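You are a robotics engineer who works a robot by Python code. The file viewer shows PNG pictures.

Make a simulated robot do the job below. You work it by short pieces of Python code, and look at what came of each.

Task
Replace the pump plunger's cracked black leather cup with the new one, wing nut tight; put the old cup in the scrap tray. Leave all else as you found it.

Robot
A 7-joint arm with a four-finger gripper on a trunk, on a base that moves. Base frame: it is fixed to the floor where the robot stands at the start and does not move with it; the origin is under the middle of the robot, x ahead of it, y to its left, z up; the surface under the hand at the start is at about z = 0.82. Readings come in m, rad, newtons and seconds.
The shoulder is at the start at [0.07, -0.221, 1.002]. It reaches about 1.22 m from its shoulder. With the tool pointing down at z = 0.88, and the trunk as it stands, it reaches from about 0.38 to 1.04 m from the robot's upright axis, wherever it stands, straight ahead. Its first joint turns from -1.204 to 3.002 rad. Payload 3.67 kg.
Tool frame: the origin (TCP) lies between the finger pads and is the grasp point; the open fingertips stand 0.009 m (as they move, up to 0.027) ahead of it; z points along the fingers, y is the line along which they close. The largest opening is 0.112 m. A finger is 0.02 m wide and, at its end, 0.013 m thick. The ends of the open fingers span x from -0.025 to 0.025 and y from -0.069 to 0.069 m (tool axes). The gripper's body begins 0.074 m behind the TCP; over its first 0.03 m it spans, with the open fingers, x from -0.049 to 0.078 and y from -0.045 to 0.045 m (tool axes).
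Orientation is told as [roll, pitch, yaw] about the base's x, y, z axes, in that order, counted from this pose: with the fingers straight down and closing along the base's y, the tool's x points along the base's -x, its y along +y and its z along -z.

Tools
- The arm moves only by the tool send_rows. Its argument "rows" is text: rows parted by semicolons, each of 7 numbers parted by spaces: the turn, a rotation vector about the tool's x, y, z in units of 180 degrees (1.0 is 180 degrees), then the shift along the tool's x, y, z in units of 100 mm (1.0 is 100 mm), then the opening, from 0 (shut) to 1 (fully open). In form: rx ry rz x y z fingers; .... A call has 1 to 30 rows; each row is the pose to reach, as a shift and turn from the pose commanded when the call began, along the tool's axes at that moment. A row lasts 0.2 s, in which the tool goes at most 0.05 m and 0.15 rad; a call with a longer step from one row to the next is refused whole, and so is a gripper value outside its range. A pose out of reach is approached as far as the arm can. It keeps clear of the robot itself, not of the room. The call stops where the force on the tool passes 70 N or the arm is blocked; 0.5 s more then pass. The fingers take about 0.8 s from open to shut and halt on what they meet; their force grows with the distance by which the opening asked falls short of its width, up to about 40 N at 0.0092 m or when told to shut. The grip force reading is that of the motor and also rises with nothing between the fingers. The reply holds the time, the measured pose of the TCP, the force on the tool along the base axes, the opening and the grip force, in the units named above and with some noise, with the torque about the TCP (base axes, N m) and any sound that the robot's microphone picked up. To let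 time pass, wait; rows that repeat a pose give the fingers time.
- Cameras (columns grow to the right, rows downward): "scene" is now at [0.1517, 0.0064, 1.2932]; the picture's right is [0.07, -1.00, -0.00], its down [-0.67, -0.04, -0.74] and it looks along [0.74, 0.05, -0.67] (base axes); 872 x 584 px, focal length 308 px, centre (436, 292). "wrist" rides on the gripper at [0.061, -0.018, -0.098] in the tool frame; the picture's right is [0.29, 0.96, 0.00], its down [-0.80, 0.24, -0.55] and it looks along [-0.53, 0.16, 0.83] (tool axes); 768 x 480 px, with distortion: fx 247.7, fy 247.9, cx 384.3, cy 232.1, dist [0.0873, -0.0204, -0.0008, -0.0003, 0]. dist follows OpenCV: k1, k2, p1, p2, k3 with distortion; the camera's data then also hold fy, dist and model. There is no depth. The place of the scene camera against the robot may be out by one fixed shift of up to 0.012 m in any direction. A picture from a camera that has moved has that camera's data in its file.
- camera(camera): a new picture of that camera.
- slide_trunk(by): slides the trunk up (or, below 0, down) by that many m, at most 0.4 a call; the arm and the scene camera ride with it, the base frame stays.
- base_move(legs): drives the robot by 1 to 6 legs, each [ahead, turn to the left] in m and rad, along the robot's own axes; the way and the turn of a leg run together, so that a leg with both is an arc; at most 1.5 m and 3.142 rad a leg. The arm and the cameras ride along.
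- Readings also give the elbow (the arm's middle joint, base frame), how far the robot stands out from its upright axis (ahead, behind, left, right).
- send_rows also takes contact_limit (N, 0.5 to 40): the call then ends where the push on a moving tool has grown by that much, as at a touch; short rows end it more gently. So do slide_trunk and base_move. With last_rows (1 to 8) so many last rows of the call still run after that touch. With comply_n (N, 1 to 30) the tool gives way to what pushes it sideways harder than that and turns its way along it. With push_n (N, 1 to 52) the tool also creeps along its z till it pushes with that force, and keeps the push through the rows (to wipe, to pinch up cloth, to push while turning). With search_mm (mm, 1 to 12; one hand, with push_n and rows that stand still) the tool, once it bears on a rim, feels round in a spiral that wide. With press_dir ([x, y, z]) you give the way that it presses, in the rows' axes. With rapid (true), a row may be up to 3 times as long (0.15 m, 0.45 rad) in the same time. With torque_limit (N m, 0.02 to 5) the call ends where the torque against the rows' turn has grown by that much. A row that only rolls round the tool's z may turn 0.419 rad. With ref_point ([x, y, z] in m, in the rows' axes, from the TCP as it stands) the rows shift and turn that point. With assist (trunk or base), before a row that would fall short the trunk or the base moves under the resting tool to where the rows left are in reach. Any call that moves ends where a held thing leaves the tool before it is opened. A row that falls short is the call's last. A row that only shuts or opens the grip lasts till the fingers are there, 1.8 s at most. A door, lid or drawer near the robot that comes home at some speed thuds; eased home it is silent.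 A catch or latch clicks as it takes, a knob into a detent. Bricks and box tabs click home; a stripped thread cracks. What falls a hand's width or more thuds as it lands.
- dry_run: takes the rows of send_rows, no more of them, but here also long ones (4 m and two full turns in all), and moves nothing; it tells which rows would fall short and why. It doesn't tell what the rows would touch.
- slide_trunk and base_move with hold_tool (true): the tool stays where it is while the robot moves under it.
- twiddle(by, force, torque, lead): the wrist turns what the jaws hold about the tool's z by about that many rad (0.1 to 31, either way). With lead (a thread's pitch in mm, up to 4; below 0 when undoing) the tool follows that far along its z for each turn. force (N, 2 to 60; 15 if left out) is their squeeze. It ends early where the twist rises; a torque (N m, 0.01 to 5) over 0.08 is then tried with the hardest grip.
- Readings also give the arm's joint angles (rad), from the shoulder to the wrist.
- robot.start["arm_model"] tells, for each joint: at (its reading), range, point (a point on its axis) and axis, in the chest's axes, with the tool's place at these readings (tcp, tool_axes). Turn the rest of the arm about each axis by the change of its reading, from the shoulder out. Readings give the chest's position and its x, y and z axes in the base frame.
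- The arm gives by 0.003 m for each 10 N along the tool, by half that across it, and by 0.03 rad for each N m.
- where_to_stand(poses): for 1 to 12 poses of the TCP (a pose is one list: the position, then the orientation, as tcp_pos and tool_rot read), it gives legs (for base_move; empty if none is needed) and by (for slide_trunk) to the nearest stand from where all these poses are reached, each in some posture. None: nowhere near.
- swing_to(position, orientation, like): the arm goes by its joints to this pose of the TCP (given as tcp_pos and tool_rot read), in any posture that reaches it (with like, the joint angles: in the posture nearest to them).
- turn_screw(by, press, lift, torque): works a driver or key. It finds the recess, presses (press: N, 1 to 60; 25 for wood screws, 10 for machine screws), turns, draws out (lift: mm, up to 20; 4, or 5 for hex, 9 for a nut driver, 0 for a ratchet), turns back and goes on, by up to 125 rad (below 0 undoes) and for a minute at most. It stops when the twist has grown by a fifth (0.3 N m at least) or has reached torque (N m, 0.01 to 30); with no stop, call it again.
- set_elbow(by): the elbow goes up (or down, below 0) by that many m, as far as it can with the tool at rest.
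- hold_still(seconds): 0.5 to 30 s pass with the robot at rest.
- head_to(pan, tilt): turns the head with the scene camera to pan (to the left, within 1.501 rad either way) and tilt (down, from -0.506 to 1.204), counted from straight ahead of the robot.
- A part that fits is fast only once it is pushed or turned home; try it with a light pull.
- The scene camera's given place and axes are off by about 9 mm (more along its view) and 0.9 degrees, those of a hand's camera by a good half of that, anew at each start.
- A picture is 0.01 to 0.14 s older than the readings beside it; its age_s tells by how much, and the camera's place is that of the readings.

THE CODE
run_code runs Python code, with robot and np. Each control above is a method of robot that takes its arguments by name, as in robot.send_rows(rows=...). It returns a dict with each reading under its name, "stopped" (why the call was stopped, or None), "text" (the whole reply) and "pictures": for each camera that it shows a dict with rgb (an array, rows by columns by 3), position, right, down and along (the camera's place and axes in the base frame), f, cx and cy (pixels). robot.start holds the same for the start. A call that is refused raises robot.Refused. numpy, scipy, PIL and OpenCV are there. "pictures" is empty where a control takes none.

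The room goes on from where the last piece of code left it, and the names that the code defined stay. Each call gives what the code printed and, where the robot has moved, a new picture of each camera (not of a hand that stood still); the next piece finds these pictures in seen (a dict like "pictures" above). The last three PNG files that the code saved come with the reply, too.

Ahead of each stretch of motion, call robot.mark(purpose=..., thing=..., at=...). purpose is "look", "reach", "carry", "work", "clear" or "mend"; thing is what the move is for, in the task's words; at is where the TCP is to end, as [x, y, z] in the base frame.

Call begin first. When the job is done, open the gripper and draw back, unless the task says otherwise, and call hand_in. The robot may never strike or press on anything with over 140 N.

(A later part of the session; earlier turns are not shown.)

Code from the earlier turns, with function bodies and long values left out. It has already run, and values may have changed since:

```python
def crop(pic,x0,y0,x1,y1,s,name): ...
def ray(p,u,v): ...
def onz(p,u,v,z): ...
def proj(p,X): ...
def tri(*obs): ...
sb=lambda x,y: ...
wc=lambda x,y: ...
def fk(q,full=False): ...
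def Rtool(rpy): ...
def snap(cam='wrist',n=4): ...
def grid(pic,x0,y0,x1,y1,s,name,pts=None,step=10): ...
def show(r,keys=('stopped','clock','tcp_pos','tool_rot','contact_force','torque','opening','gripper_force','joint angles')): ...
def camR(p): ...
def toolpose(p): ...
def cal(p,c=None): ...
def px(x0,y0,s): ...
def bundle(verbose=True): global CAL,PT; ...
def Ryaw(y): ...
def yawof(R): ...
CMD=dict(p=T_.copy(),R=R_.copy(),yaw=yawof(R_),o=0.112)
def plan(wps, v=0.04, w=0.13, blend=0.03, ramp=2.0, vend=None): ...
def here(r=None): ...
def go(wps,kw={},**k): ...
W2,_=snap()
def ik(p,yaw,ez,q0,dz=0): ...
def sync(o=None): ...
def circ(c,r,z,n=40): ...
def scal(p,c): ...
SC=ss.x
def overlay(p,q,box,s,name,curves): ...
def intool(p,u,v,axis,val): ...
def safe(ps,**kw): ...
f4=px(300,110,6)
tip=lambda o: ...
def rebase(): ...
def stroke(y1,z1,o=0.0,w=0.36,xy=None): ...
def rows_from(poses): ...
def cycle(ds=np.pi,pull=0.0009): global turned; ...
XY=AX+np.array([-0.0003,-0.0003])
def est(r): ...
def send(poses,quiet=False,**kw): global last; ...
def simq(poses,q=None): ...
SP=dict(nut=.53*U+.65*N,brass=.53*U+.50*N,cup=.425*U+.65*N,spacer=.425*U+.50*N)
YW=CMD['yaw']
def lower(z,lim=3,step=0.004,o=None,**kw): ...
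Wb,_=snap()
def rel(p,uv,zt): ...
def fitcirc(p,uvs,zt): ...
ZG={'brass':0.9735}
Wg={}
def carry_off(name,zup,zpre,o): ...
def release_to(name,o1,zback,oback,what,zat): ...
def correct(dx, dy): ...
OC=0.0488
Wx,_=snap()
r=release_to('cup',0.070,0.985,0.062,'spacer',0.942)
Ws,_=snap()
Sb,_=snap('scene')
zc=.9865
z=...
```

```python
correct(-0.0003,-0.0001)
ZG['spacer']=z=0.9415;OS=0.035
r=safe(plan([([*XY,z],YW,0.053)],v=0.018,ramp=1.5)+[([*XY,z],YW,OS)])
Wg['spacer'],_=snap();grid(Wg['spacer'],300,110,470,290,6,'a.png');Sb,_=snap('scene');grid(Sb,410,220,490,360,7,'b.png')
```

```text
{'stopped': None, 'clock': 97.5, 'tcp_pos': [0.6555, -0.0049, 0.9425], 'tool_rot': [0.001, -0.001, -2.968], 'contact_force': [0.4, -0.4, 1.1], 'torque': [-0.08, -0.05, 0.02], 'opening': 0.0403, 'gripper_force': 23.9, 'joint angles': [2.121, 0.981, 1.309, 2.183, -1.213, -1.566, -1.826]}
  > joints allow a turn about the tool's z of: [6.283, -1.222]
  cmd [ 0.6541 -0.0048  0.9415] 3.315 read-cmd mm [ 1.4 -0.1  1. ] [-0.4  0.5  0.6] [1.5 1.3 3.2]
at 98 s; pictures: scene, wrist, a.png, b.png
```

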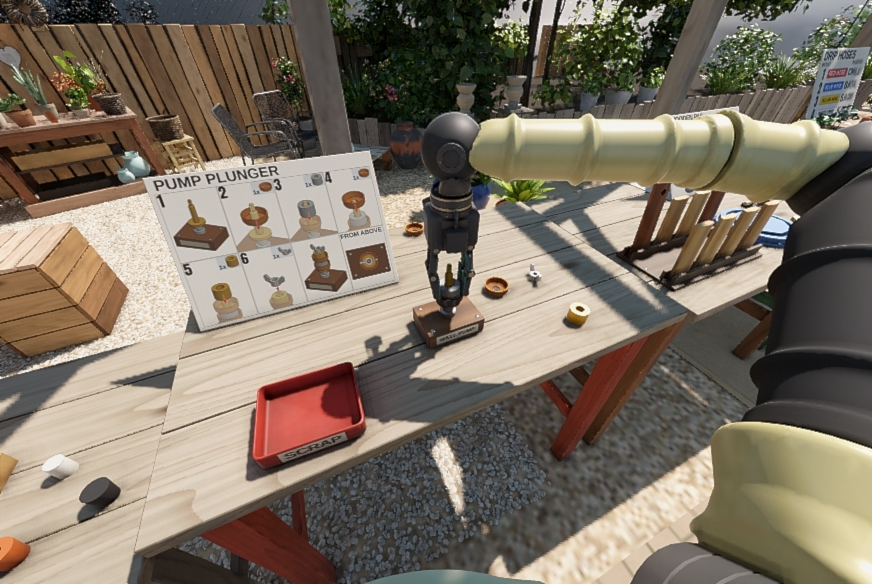

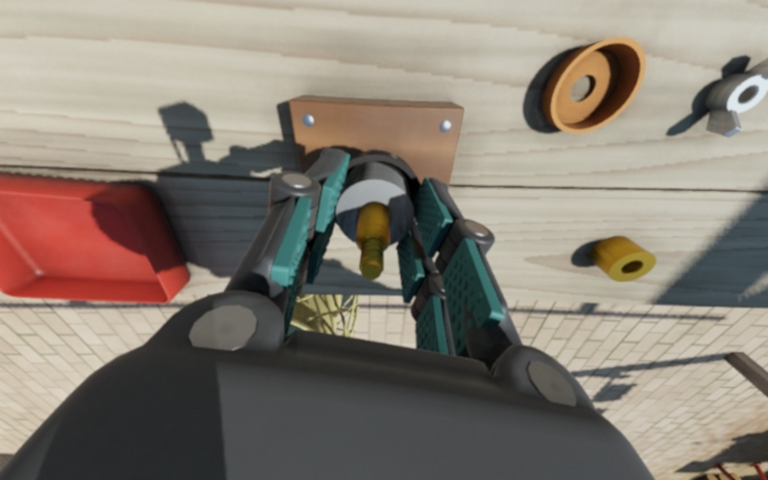

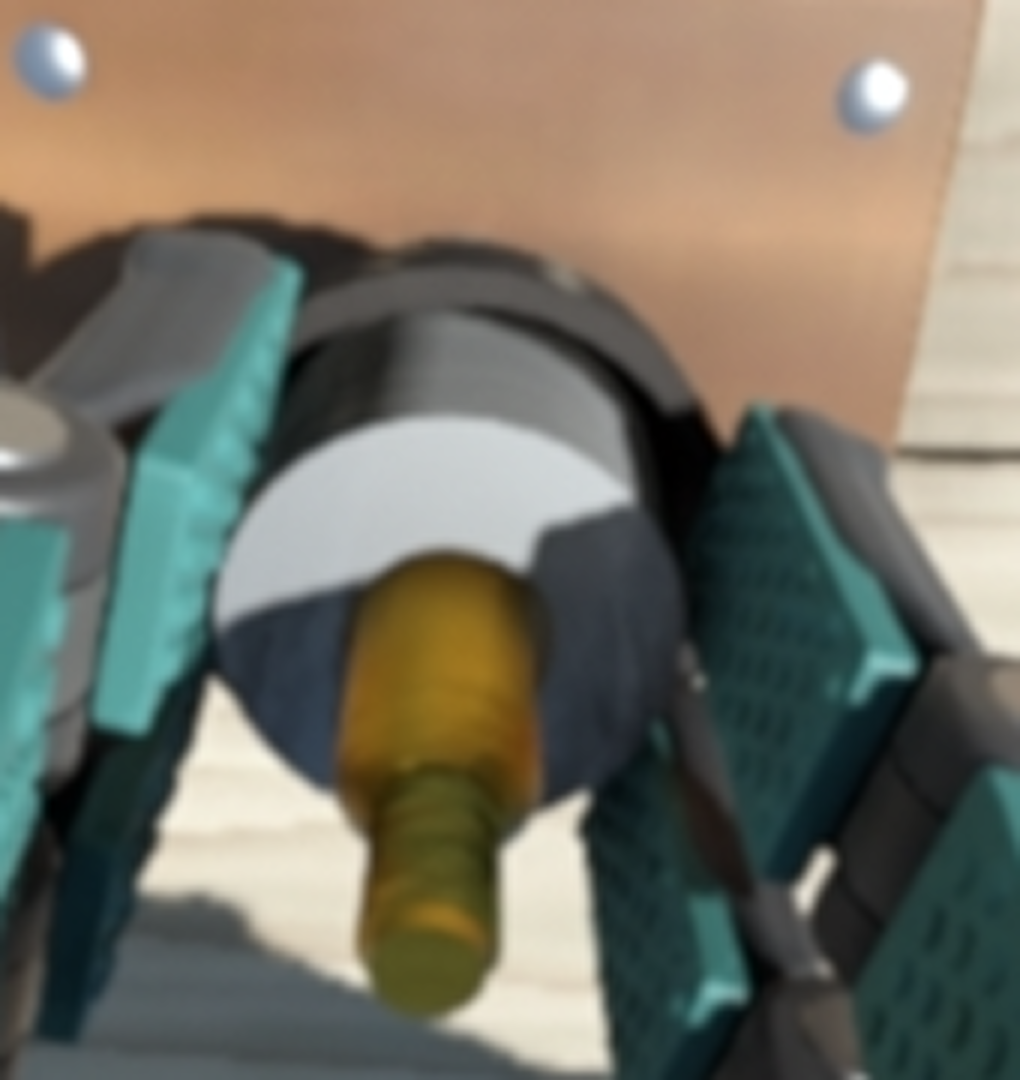

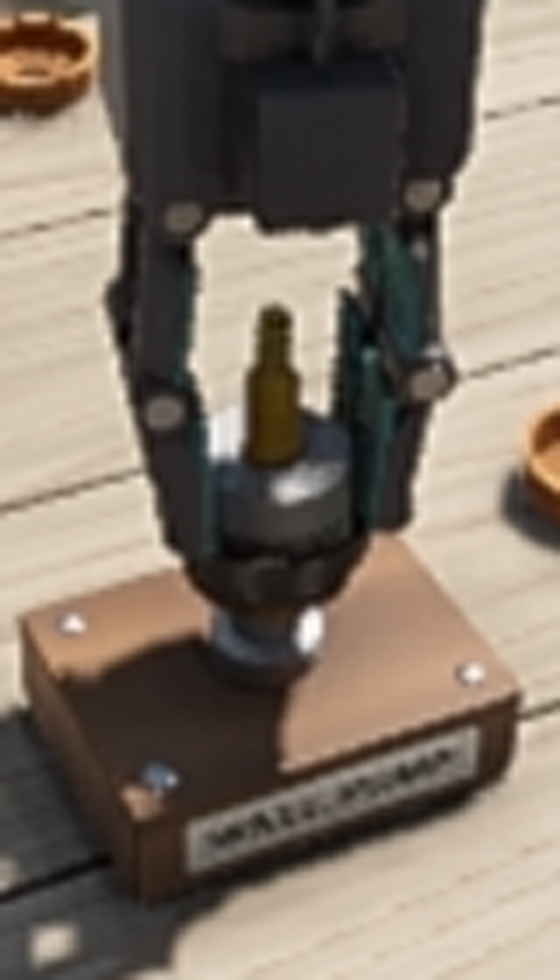

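```python
robot.mark(purpose='carry',thing='spacer',at=[*SP['spacer'],0.863])
r=safe([([*XY,z+d],YW,OS) for d in np.r_[0.002,np.arange(0.007,0.048,0.005)]],contact_limit=8)
if r['stopped'] is None:
    r=carry_off('spacer',1.027,0.875,OS)
    if r['stopped'] is None and r['opening']>0.039: r=lower(0.853,2.5,0.003)
Wx,_=snap();grid(Wx,300,110,470,290,6,'a.png');Sb,_=snap('scene');grid(Sb,410,220,550,360,7,'b.png')
```

```text
{'stopped': None, 'clock': 99.9, 'tcp_pos': [0.6552, -0.0044, 0.9898], 'tool_rot': [-0.002, 0.004, -2.968], 'contact_force': [1.3, 1.2, -1.6], 'torque': [0.09, -0.06, -0.01], 'opening': 0.0403, 'gripper_force': 24.3, 'joint angles': [2.171, 0.97, 1.346, 2.147, -1.147, -1.621, -1.84]}
  > joints allow a turn about the tool's z of: [5.585, -1.222]
  cmd [ 0.6541 -0.0048  0.9885] 3.315 read-cmd mm [1.1 0.4 1.3] [-0.2 -0.5  1.3] [0.6 1.3 3. ]
{'stopped': None, 'clock': 103.0, 'tcp_pos': [0.6308, -0.1822, 0.8763], 'tool_rot': [-0.002, 0.001, -2.965], 'contact_force': [0.0, 0.1, -2.7], 'torque': [0.04, -0.03, -0.05], 'opening': 0.0403, 'gripper_force': 24.3, 'joint angles': [2.14, 1.412, 1.216, 2.349, -1.363, -1.658, -2.058]}
  > joints allow a turn about the tool's z of: [5.061, -0.873]
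  cmd [ 0.6302 -0.1826  0.875 ] 3.315 read-cmd mm [0.6 0.4 1.3] [-0.8 -0.4  1.7] [ 1.8 -0.4  2.6]
{'stopped': "stopped in row 7: the force on the tool changed by as much as was asked; the commanded pose now lies on the row's line, as far along as the tool got", 'clock': 104.8, 'tcp_pos': [0.63, -0.1826, 0.864], 'tool_rot': [-0.002, 0.001, -2.965], 'contact_force': [-0.2, -0.4, -2.3], 'torque': [0.01, -0.01, -0.03], 'opening': 0.0403, 'gripper_force': 24.1, 'joint angles': [2.128, 1.415, 1.197, 2.356, -1.388, -1.639, -2.058]}
  > joints allow a turn about the tool's z of: [5.061, -0.873]
  > stopped in row 7: the force on the tool changed by as much as was asked; the commanded pose now lies on the row's line, as far along as the tool got
  cmd [ 0.6302 -0.1826  0.8623] 3.315 read-cmd mm [-0.2  0.   1.7] [-0.7 -0.7  1.1] [ 1.6 -0.1  2. ]
at 105 s; pictures: scene, wrist, a.png, b.png
```

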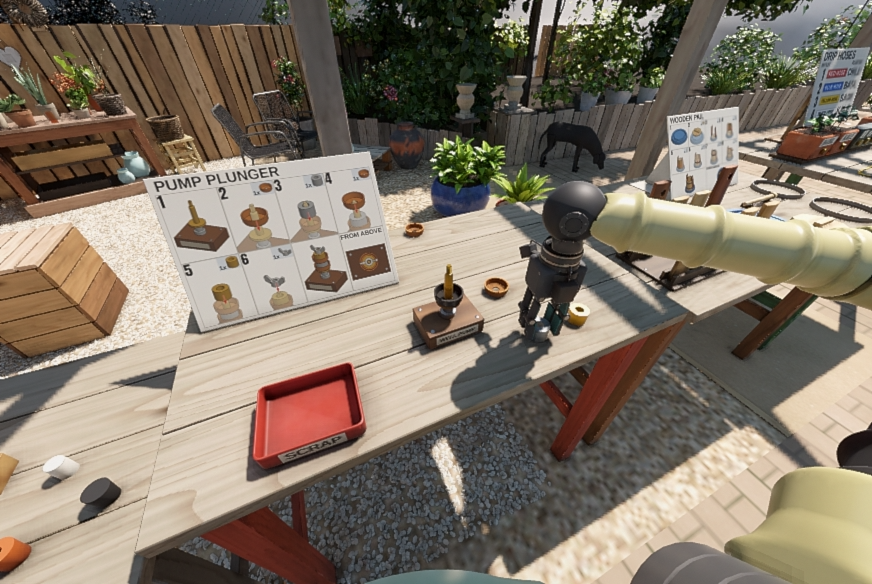

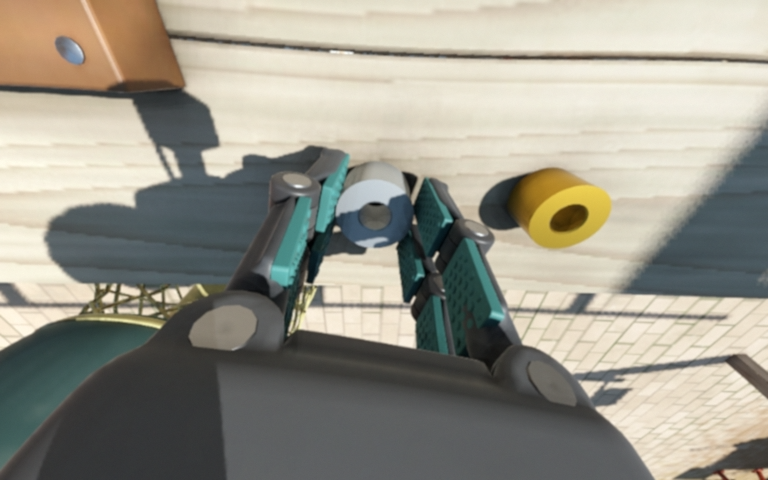

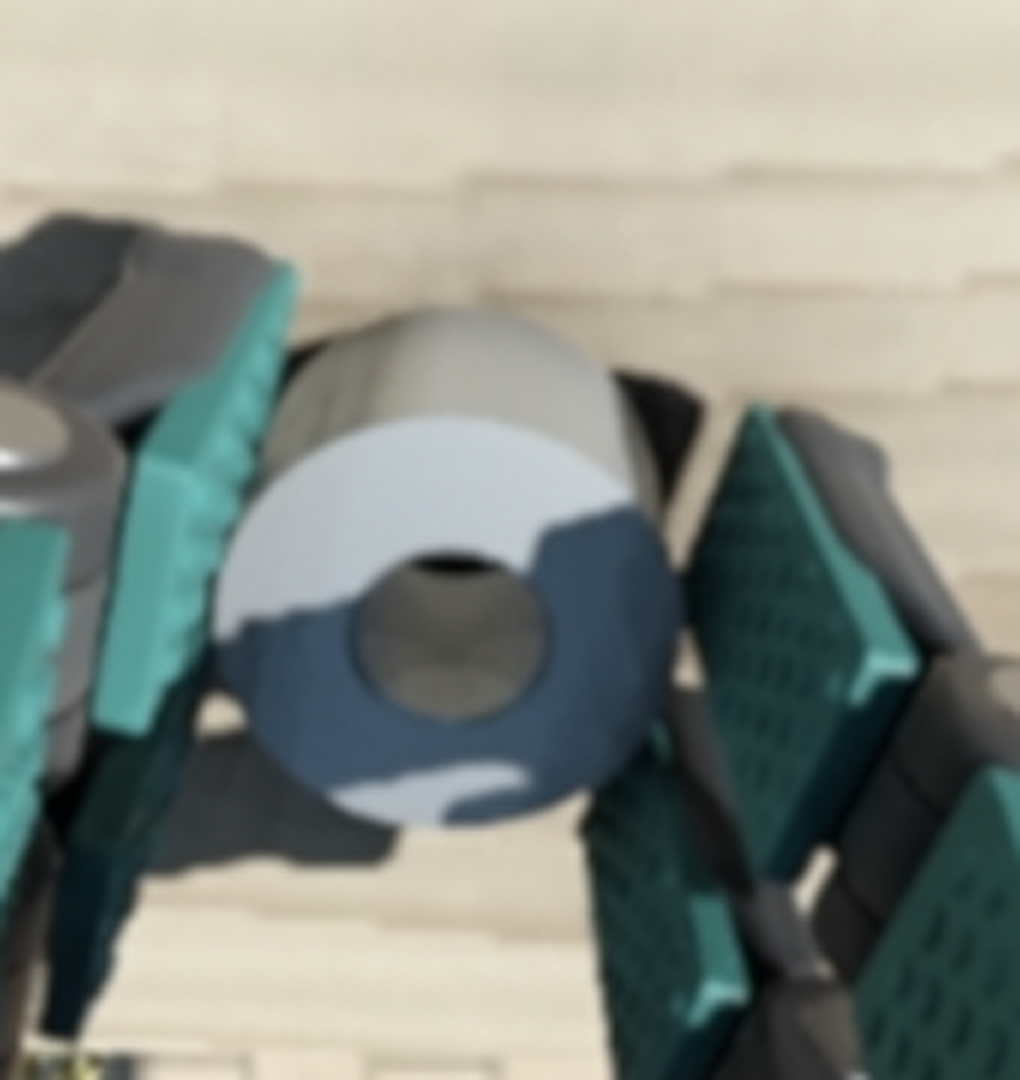

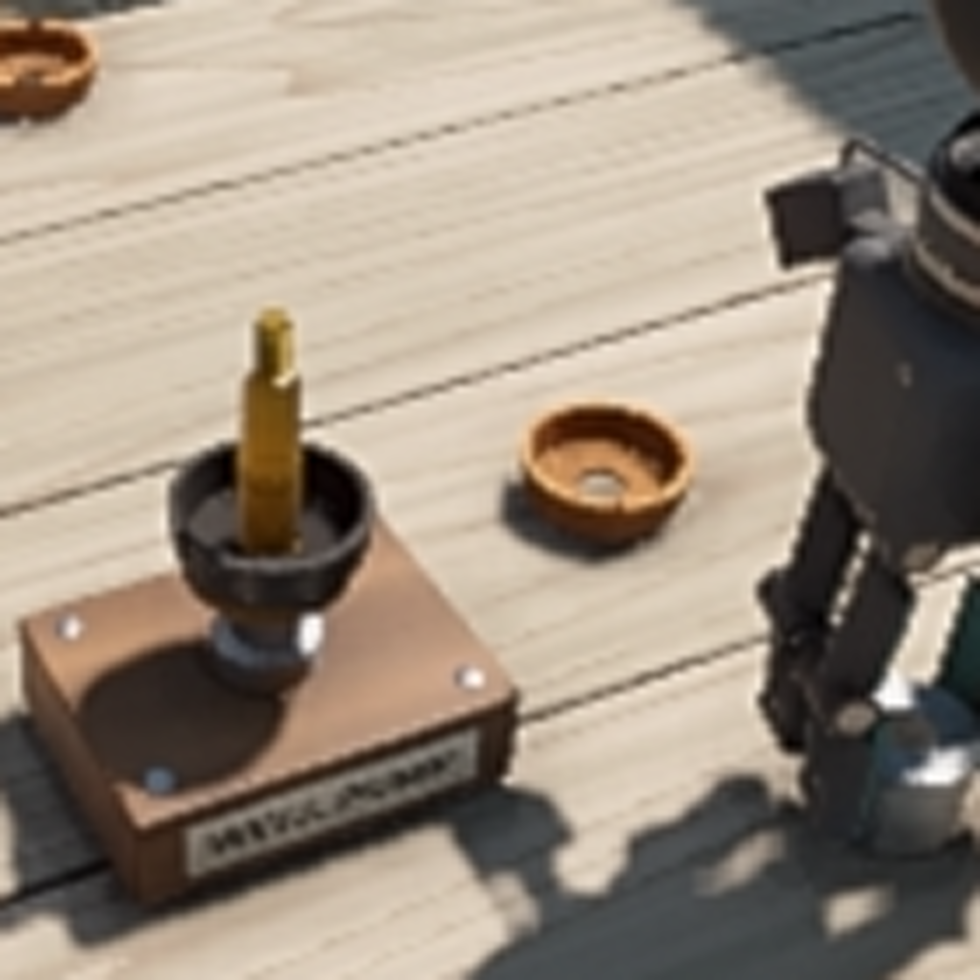

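```python
r=release_to('spacer',0.055,0.965,0.074,'old black cup',0.925)
Wo,_=snap();grid(Wo,300,110,470,290,6,'a.png');Sb,_=snap('scene');grid(Sb,245,350,380,480,7,'b.png')
```

```text
{'stopped': None, 'clock': 108.5, 'tcp_pos': [0.6545, -0.0051, 0.9679], 'tool_rot': [0.004, -0.002, -2.968], 'contact_force': [-0.1, 0.1, -0.4], 'torque': [-0.02, -0.01, -0.01], 'opening': 0.074, 'gripper_force': 0.0, 'joint angles': [2.173, 0.97, 1.293, 2.164, -1.168, -1.583, -1.84]}
  > joints allow a turn about the tool's z of: [6.283, -1.222]
  cmd [ 0.6541 -0.0048  0.965 ] 3.315 read-cmd mm [ 0.4 -0.3  2.9] [-0.7 -0.6  2.4] [ 1.5 -0.3  3.1]
at 109 s; pictures: scene, wrist, a.png, b.png
```

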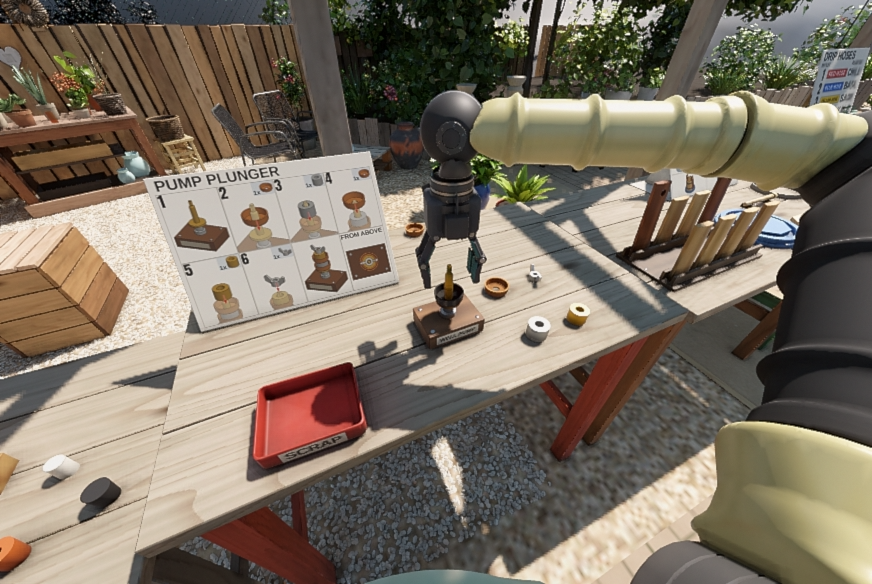

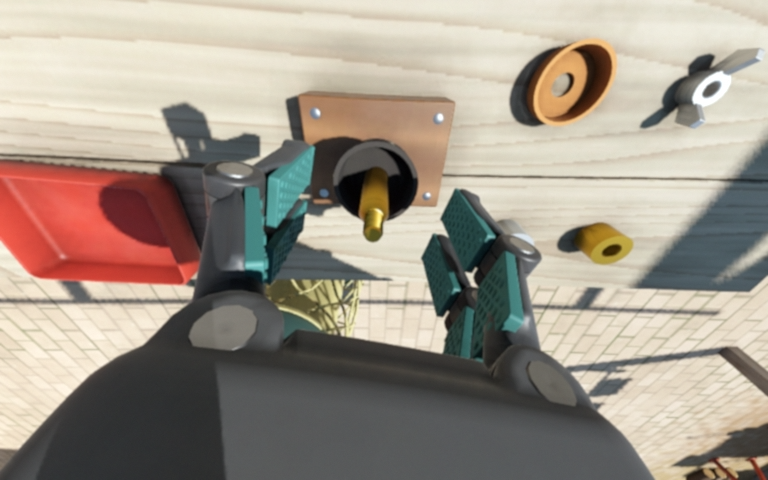

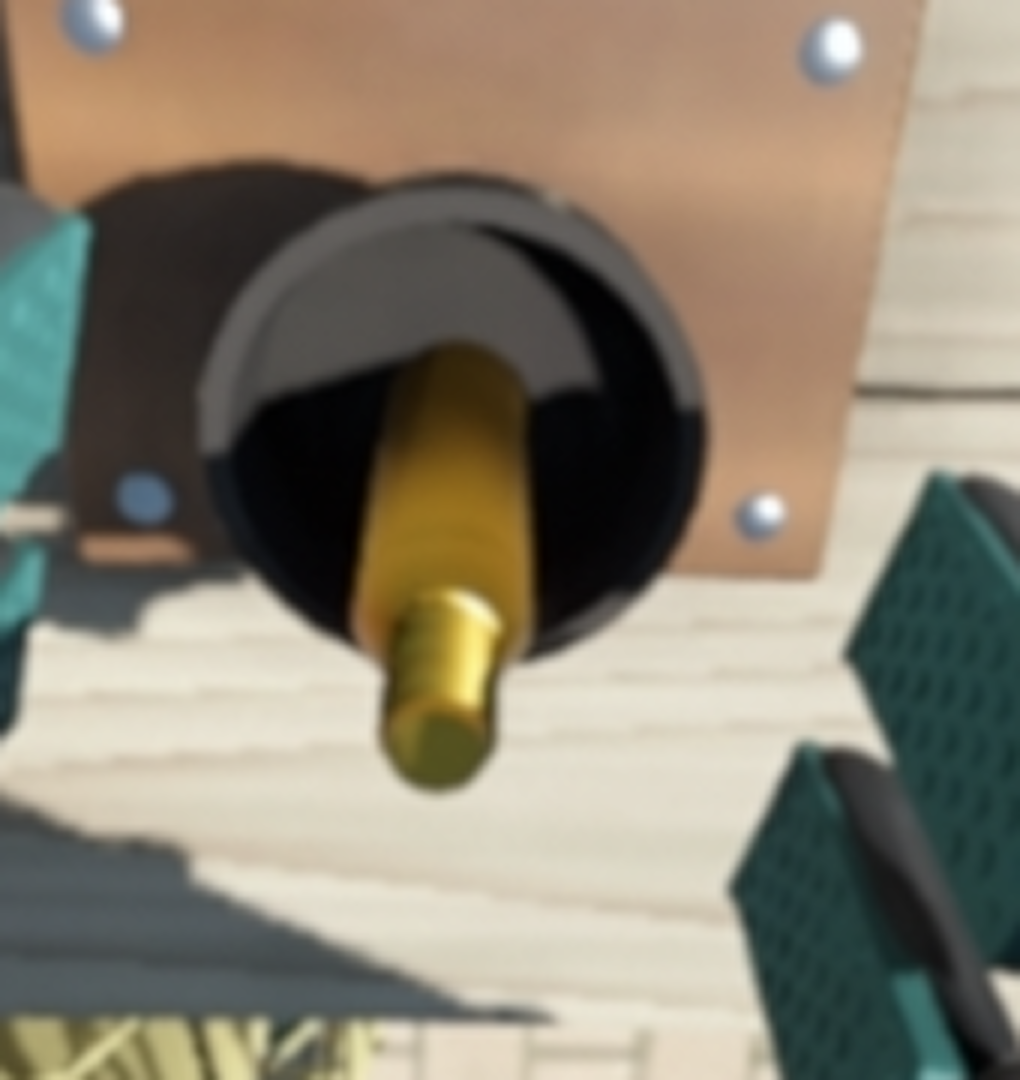

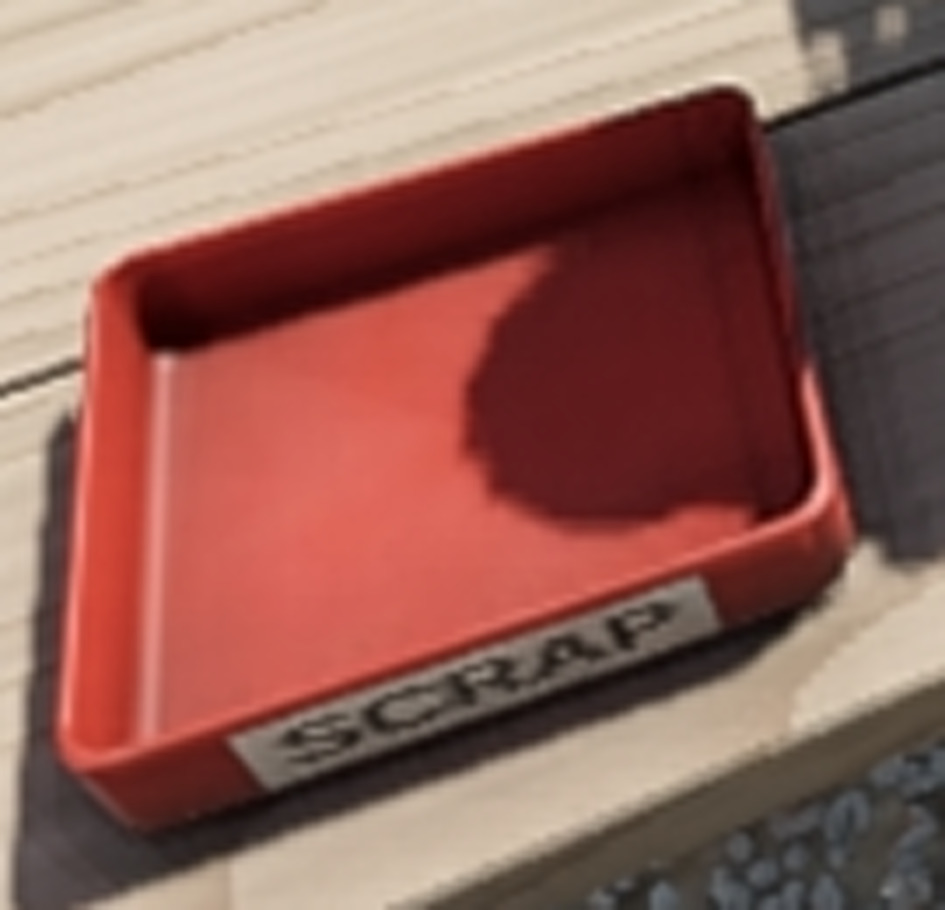

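```python
zc=.9675
print('stud',rel(Wo,f4(438,750),zc-.9715))
print('black',fitcirc(Wo,[f4(*a) for a in((455,185),(197,430),(709,435),(270,250),(635,250),(630,612),(270,600))],zc-.912))
h=px(245,350,7);q=scal(Sb,SC)
C=np.array([onz(q,*h(*a),0.852) for a in((98,272),(748,80),(838,505),(52,778))]);print(C,C.mean(0))
print([onz(cal(Wb),*a,0.852) for a in((5,160),(190,163),(212,264),(68,260))])
print(tri((q,*h(62,765)),(cal(Wb),71,258)),tri((q,*h(828,502)),(cal(Wb),208,262)))
TR=C.mean(0)[:2]
```

```text
stud [ 0.0008 -0.0007 -0.004 ]
black (array([ 0.0011, -0.0007,  0.0287]), np.float64(0.0004586895178160279))
[[0.4843 0.3008 0.852 ]
 [0.538  0.1639 0.852 ]
 [0.4301 0.1219 0.852 ]
 [0.3762 0.2615 0.852 ]] [0.4571 0.212  0.852 ]
[array([0.4836, 0.3034, 0.852 ]), array([0.5564, 0.1556, 0.852 ]), array([0.4277, 0.1227, 0.852 ]), array([0.366 , 0.2691, 0.852 ])]
(array([0.3775, 0.2598, 0.8562]), [0.0014, 0.0014]) (array([0.4306, 0.1254, 0.853 ]), [0.0015, 0.0015])
at 109 s; pictures: none, as the robot has not moved
```

```python
correct(0.0008,-0.0006);CMD['p'][2]+=0.0015
ZG['old']=z=0.925
r=safe(plan([([*XY,z],YW,0.068)],v=0.018,ramp=1.5)+[([*XY,z],YW,OC)])
Wg['old'],_=snap();grid(Wg['old'],300,130,470,310,6,'a.png');Sb,_=snap('scene');grid(Sb,410,220,490,360,7,'b.png')
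ps=plan([([*XY,1.03],YW,OC),([*(XY*.5+TR*.5),1.02],YW,OC),([*TR,0.93],YW,OC),([*TR,0.866],YW,OC)]);print(robot.dry_run(rows=rows_from(ps))['text'],simq(ps)[-1])
```

```text
{'stopped': None, 'clock': 110.2, 'tcp_pos': [0.6566, -0.0046, 0.9251], 'tool_rot': [0.002, -0.004, -2.968], 'contact_force': [-0.3, -0.1, 0.0], 'torque': [-0.02, -0.02, 0.01], 'opening': 0.0552, 'gripper_force': 21.6, 'joint angles': [2.124, 0.979, 1.264, 2.192, -1.229, -1.531, -1.829]}
  > joints allow a turn about the tool's z of: [6.283, -1.222]
  cmd [ 0.6541 -0.0048  0.925 ] 3.315 read-cmd mm [2.5 0.2 0.1] [ 1.3 -0.1 -0.6] [2.3 0.8 1. ]
every row is in reach (array([ 2.1021,  0.3992,  1.2827,  2.2836, -1.2265, -1.2154, -1.235 ]), array([ 0.6487, -0.2014,  1.243 ]))
at 110 s; pictures: scene, wrist, a.png, b.png
```

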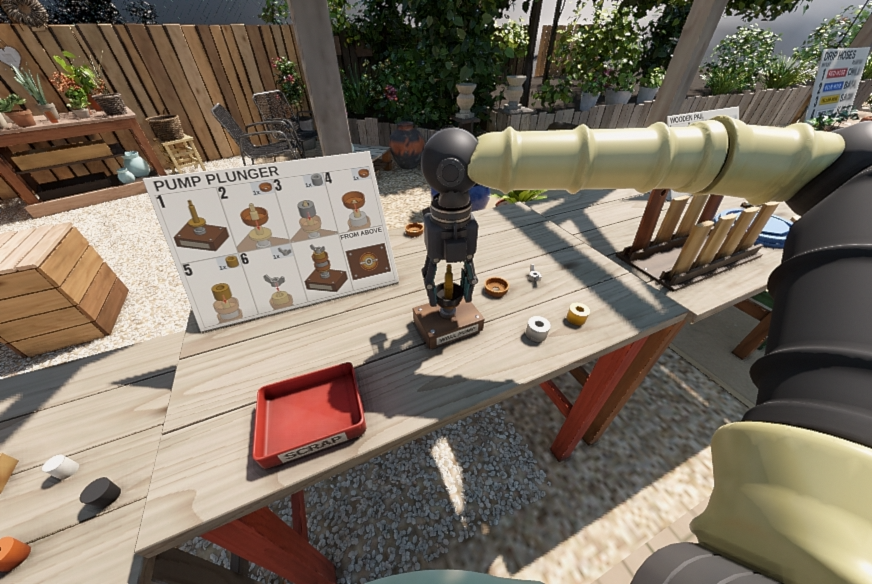

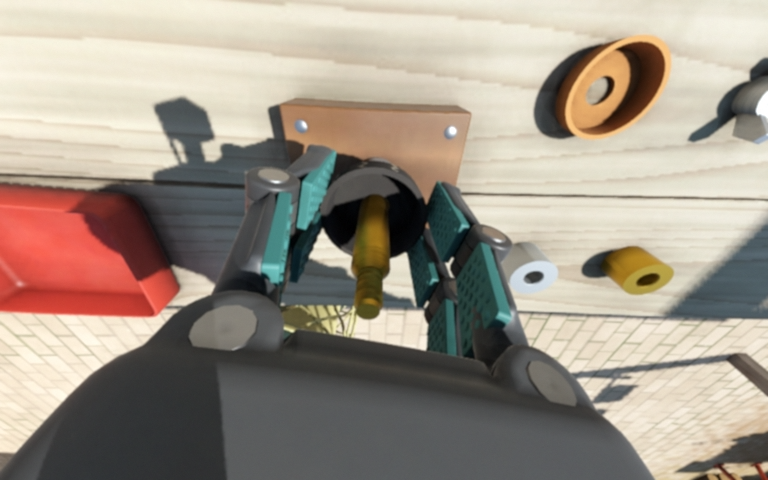

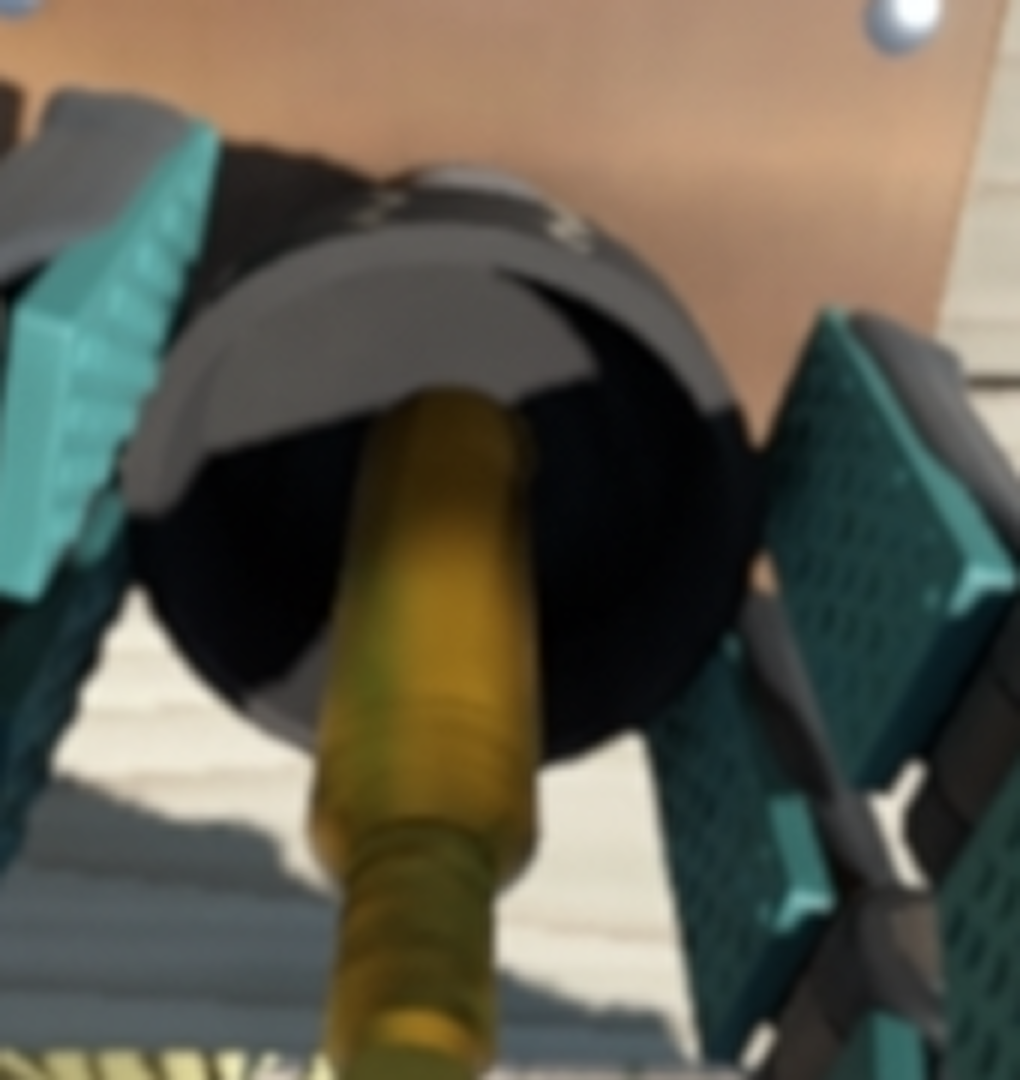

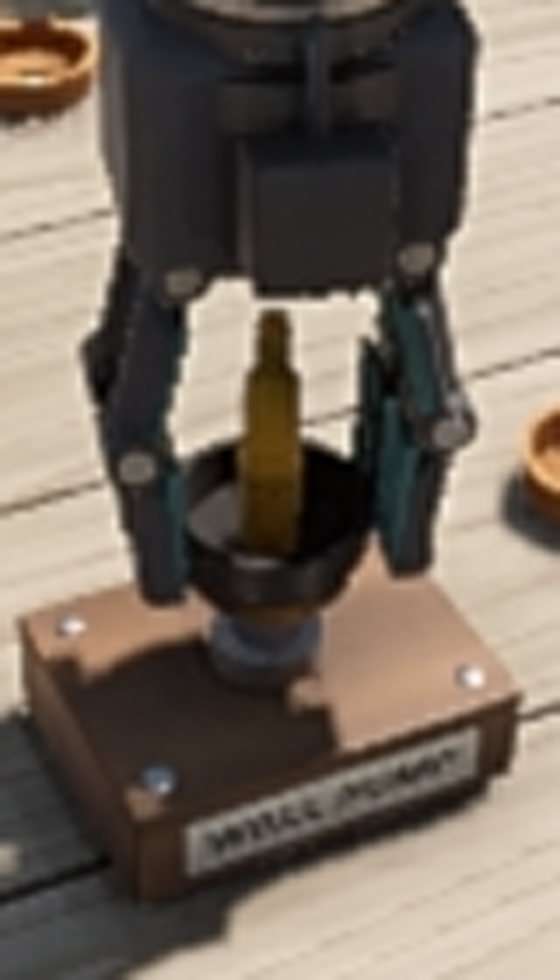

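```python
robot.mark(purpose='carry',thing='old black cup',at=[*TR,0.852])
r=safe([([*XY,z+d],YW,OC) for d in np.r_[0.002,np.arange(0.007,0.063,0.005)]],contact_limit=8)
if r['stopped'] is None:
    r=safe(plan([([*XY,1.03],YW,OC),([*(XY*.5+TR*.5),1.022],YW,OC),([*TR,0.94],YW,OC),([*TR,0.865],YW,OC)],blend=[0.018,0.05,0.04],v=0.036,ramp=3))
    if r['stopped'] is None and r['opening']>0.053: r=lower(0.844,2.5,0.003)
Wx,_=snap();Sb,_=snap('scene');grid(Sb,245,330,380,480,6,'b.png')
```

```text
{'stopped': None, 'clock': 113.2, 'tcp_pos': [0.6565, -0.0035, 0.9875], 'tool_rot': [-0.001, -0.004, -2.967], 'contact_force': [0.5, 0.0, -0.5], 'torque': [0.02, 0.0, 0.03], 'opening': 0.0552, 'gripper_force': 22.0, 'joint angles': [2.192, 0.963, 1.309, 2.142, -1.14, -1.604, -1.848]}
  > joints allow a turn about the tool's z of: [5.585, -1.222]
  cmd [ 0.6541 -0.0048  0.987 ] 3.315 read-cmd mm [2.4 1.3 0.5] [0.7 0.1 0.9] [2.7 0.8 1.5]
{'stopped': None, 'clock': 116.7, 'tcp_pos': [0.4597, 0.2131, 0.866], 'tool_rot': [-0.001, -0.002, -2.967], 'contact_force': [-0.1, 0.1, 0.5], 'torque': [-0.01, -0.03, 0.0], 'opening': 0.0552, 'gripper_force': 21.8, 'joint angles': [2.107, 0.401, 1.285, 2.279, -1.216, -1.218, -1.244]}
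  > joints allow a turn about the tool's z of: [5.411, -1.745]
  cmd [0.4571 0.212  0.865 ] 3.315 read-cmd mm [2.6 1.1 1. ] [1.7 0.2 0.3] [3.3 1.4 2. ]
{'stopped': "stopped in row 6: the force on the tool changed by as much as was asked; the commanded pose now lies on the row's line, as far along as the tool got", 'clock': 118.4, 'tcp_pos': [0.4575, 0.2123, 0.8545], 'tool_rot': [0.001, -0.002, -2.967], 'contact_force': [-0.5, 0.4, 0.7], 'torque': [-0.01, -0.03, 0.0], 'opening': 0.0552, 'gripper_force': 21.8, 'joint angles': [2.1, 0.393, 1.265, 2.285, -1.236, -1.203, -1.234]}
  > joints allow a turn about the tool's z of: [5.411, -1.745]
  > stopped in row 6: the force on the tool changed by as much as was asked; the commanded pose now lies on the row's line, as far along as the tool got
  cmd [0.4571 0.212  0.8534] 3.315 read-cmd mm [0.4 0.3 1.1] [-0.1  1.  -0.1] [2.7 0.3 1.2]
at 118 s; pictures: scene, wrist, b.png
```

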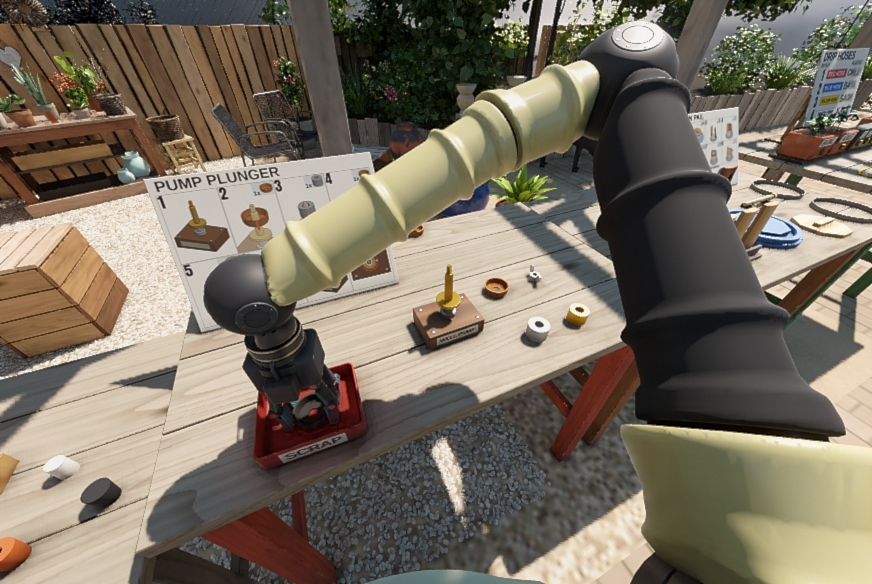

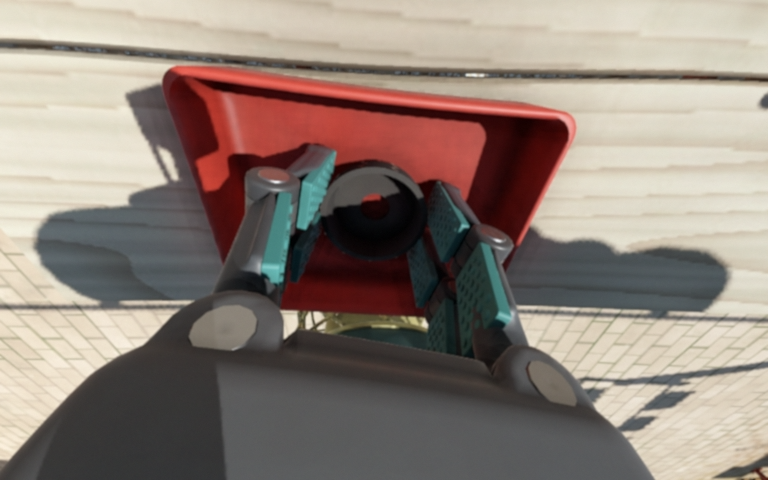

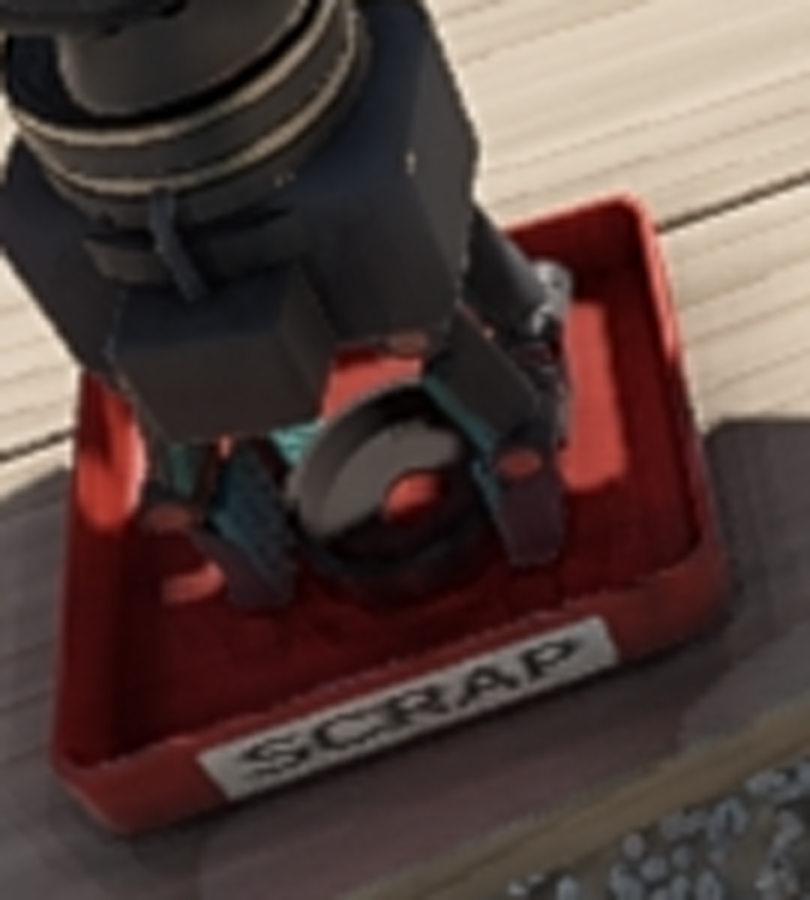

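```python
Uc=np.array([.41,-.912,0]);Nc=np.array([.912,.41,0])
for n,X in dict(front=onz(cal(W2),*px(280,60,5)(718,624),.82),back=onz(cal(W2),*px(280,60,5)(671,1040),.82),cup=PT['cupr']).items():print(n,X,X@Uc,X@Nc)
NC=PT['cupr'][:2].copy()
p=CMD['p'].copy()
wp=[([*TR,0.93],YW,0.07),([0.56,0.075,1.03],YW,0.072),([0.70,-0.04,1.03],YW,0.074),([0.86,-0.02,0.99],YW,0.076),([*NC,0.94],YW,0.076),([*NC,0.892],YW,0.076)]
ps=plan(wp,blend=[0.04,0.07,0.07,0.08,0.035],v=0.044,ramp=2.5);print(len(ps),robot.dry_run(rows=rows_from(ps))['text'])
for (a,y,o),(q_,el) in list(zip(ps,simq(ps)))[::2]:print(a.round(3),round(a@Uc,3),round(a@Nc,3),q_.round(2),el.round(2))
```

```text
front [0.7935 0.1116 0.82  ] 0.22355739604895444 0.7694636590742479
back [0.9712 0.1833 0.82  ] 0.2310376791715278 0.9609204039465237
cup [1.0428 0.0867 0.8329] 0.3484351063895721 0.9865581331862562
23 every row is in reach
[0.457 0.212 0.862] -0.006 0.504 [ 2.1   0.4   1.27  2.29 -1.23 -1.2  -1.23] [ 0.65 -0.2   1.24]
[0.463 0.204 0.927] 0.003 0.506 [ 2.17  0.44  1.34  2.26 -1.11 -1.28 -1.3 ] [ 0.63 -0.23  1.27]
[0.503 0.151 0.975] 0.069 0.521 [ 2.22  0.6   1.36  2.25 -1.05 -1.39 -1.44] [ 0.62 -0.31  1.27]
[0.549 0.093 1.014] 0.14 0.539 [ 2.25  0.75  1.37  2.22 -1.02 -1.5  -1.58] [ 0.6  -0.39  1.25]
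[0.607 0.036 1.03 ] 0.216 0.569 [ 2.25  0.87  1.35  2.17 -1.04 -1.59 -1.74] [ 0.58 -0.44  1.22]
[ 0.673 -0.014  1.029] 0.289 0.608 [ 2.23  0.96  1.32  2.08 -1.11 -1.65 -1.9 ] [ 0.57 -0.48  1.19]
[ 0.752 -0.033  1.017] 0.338 0.673 [ 2.18  0.96  1.29  1.93 -1.18 -1.66 -2.05] [ 0.58 -0.48  1.18]
[ 0.832 -0.02   0.997] 0.36 0.751 [ 2.11  0.89  1.26  1.75 -1.22 -1.63 -2.17] [ 0.6  -0.44  1.18]
[0.908 0.009 0.977] 0.364 0.831 [ 2.04  0.78  1.25  1.54 -1.24 -1.61 -2.28] [ 0.63 -0.39  1.17]
[0.978 0.049 0.958] 0.356 0.912 [ 1.97  0.64  1.25  1.29 -1.25 -1.59 -2.38] [ 0.66 -0.32  1.16]
[1.041 0.086 0.925] 0.349 0.985 [ 1.88  0.5   1.25  1.03 -1.25 -1.57 -2.5 ] [ 0.69 -0.24  1.14]
[1.043 0.087 0.892] 0.348 0.987 [ 1.85  0.51  1.24  1.04 -1.27 -1.53 -2.49] [ 0.69 -0.24  1.12]
at 118 s; pictures: scene, wrist
```

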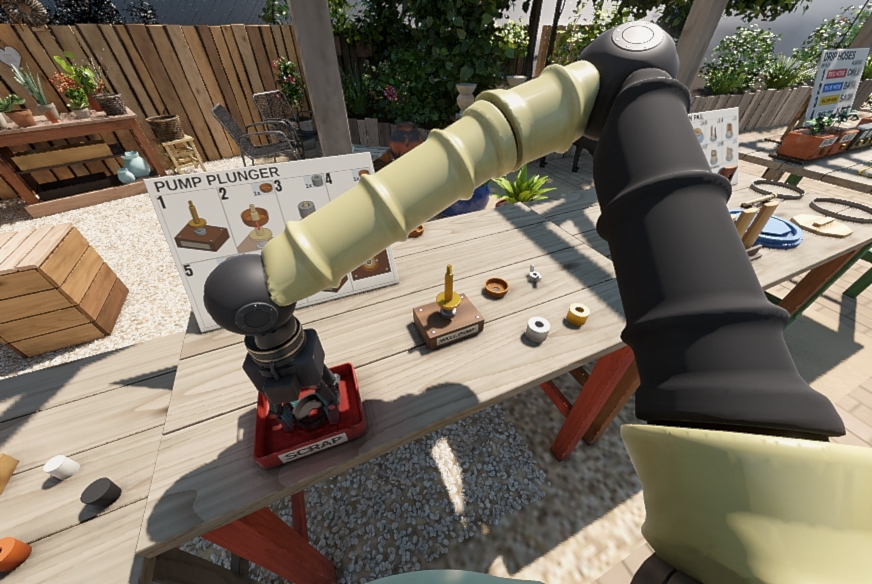

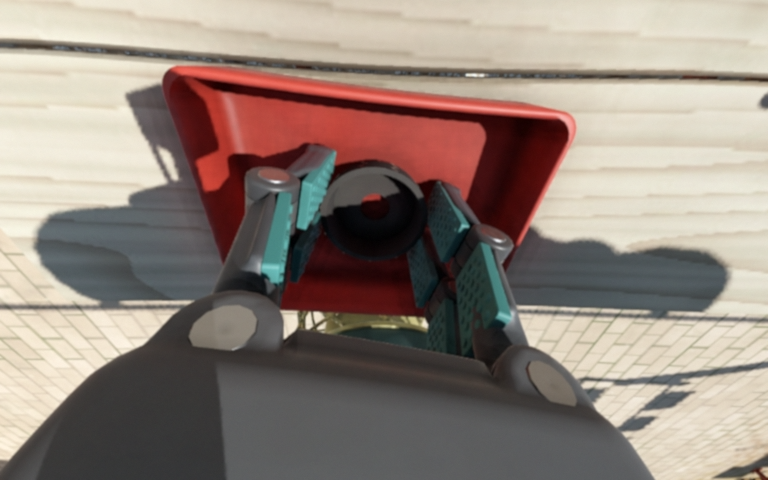

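```python
robot.mark(purpose='clear',thing='old black cup',at=[*TR,0.90])
r=safe([(p,YW,0.062),(p+[0,0,.001],YW,0.069)],quiet=True)
robot.mark(purpose='reach',thing='new cup',at=[*NC,0.849])
r=safe(plan(wp,blend=[0.04,0.07,0.07,0.08,0.035],v=0.044,ramp=2.5))
Wn2,_=snap();grid(Wn2,300,110,470,290,6,'a.png')
```

```text
{'stopped': None, 'clock': 124.3, 'tcp_pos': [1.0454, 0.0862, 0.8941], 'tool_rot': [0.001, 0.001, -2.963], 'contact_force': [-0.5, -0.6, 0.0], 'torque': [0.02, -0.01, 0.0], 'opening': 0.0762, 'gripper_force': 0.0, 'joint angles': [1.859, 0.503, 1.232, 1.04, -1.257, -1.532, -2.501]}
  > joints allow a turn about the tool's z of: [6.283, -0.524]
  cmd [1.0428 0.0867 0.892 ] 3.315 read-cmd mm [ 2.6 -0.5  2.1] [ 1.8 -0.2 -1.2] [ 3.7 -0.9  2. ]
at 124 s; pictures: scene, wrist, a.png
```

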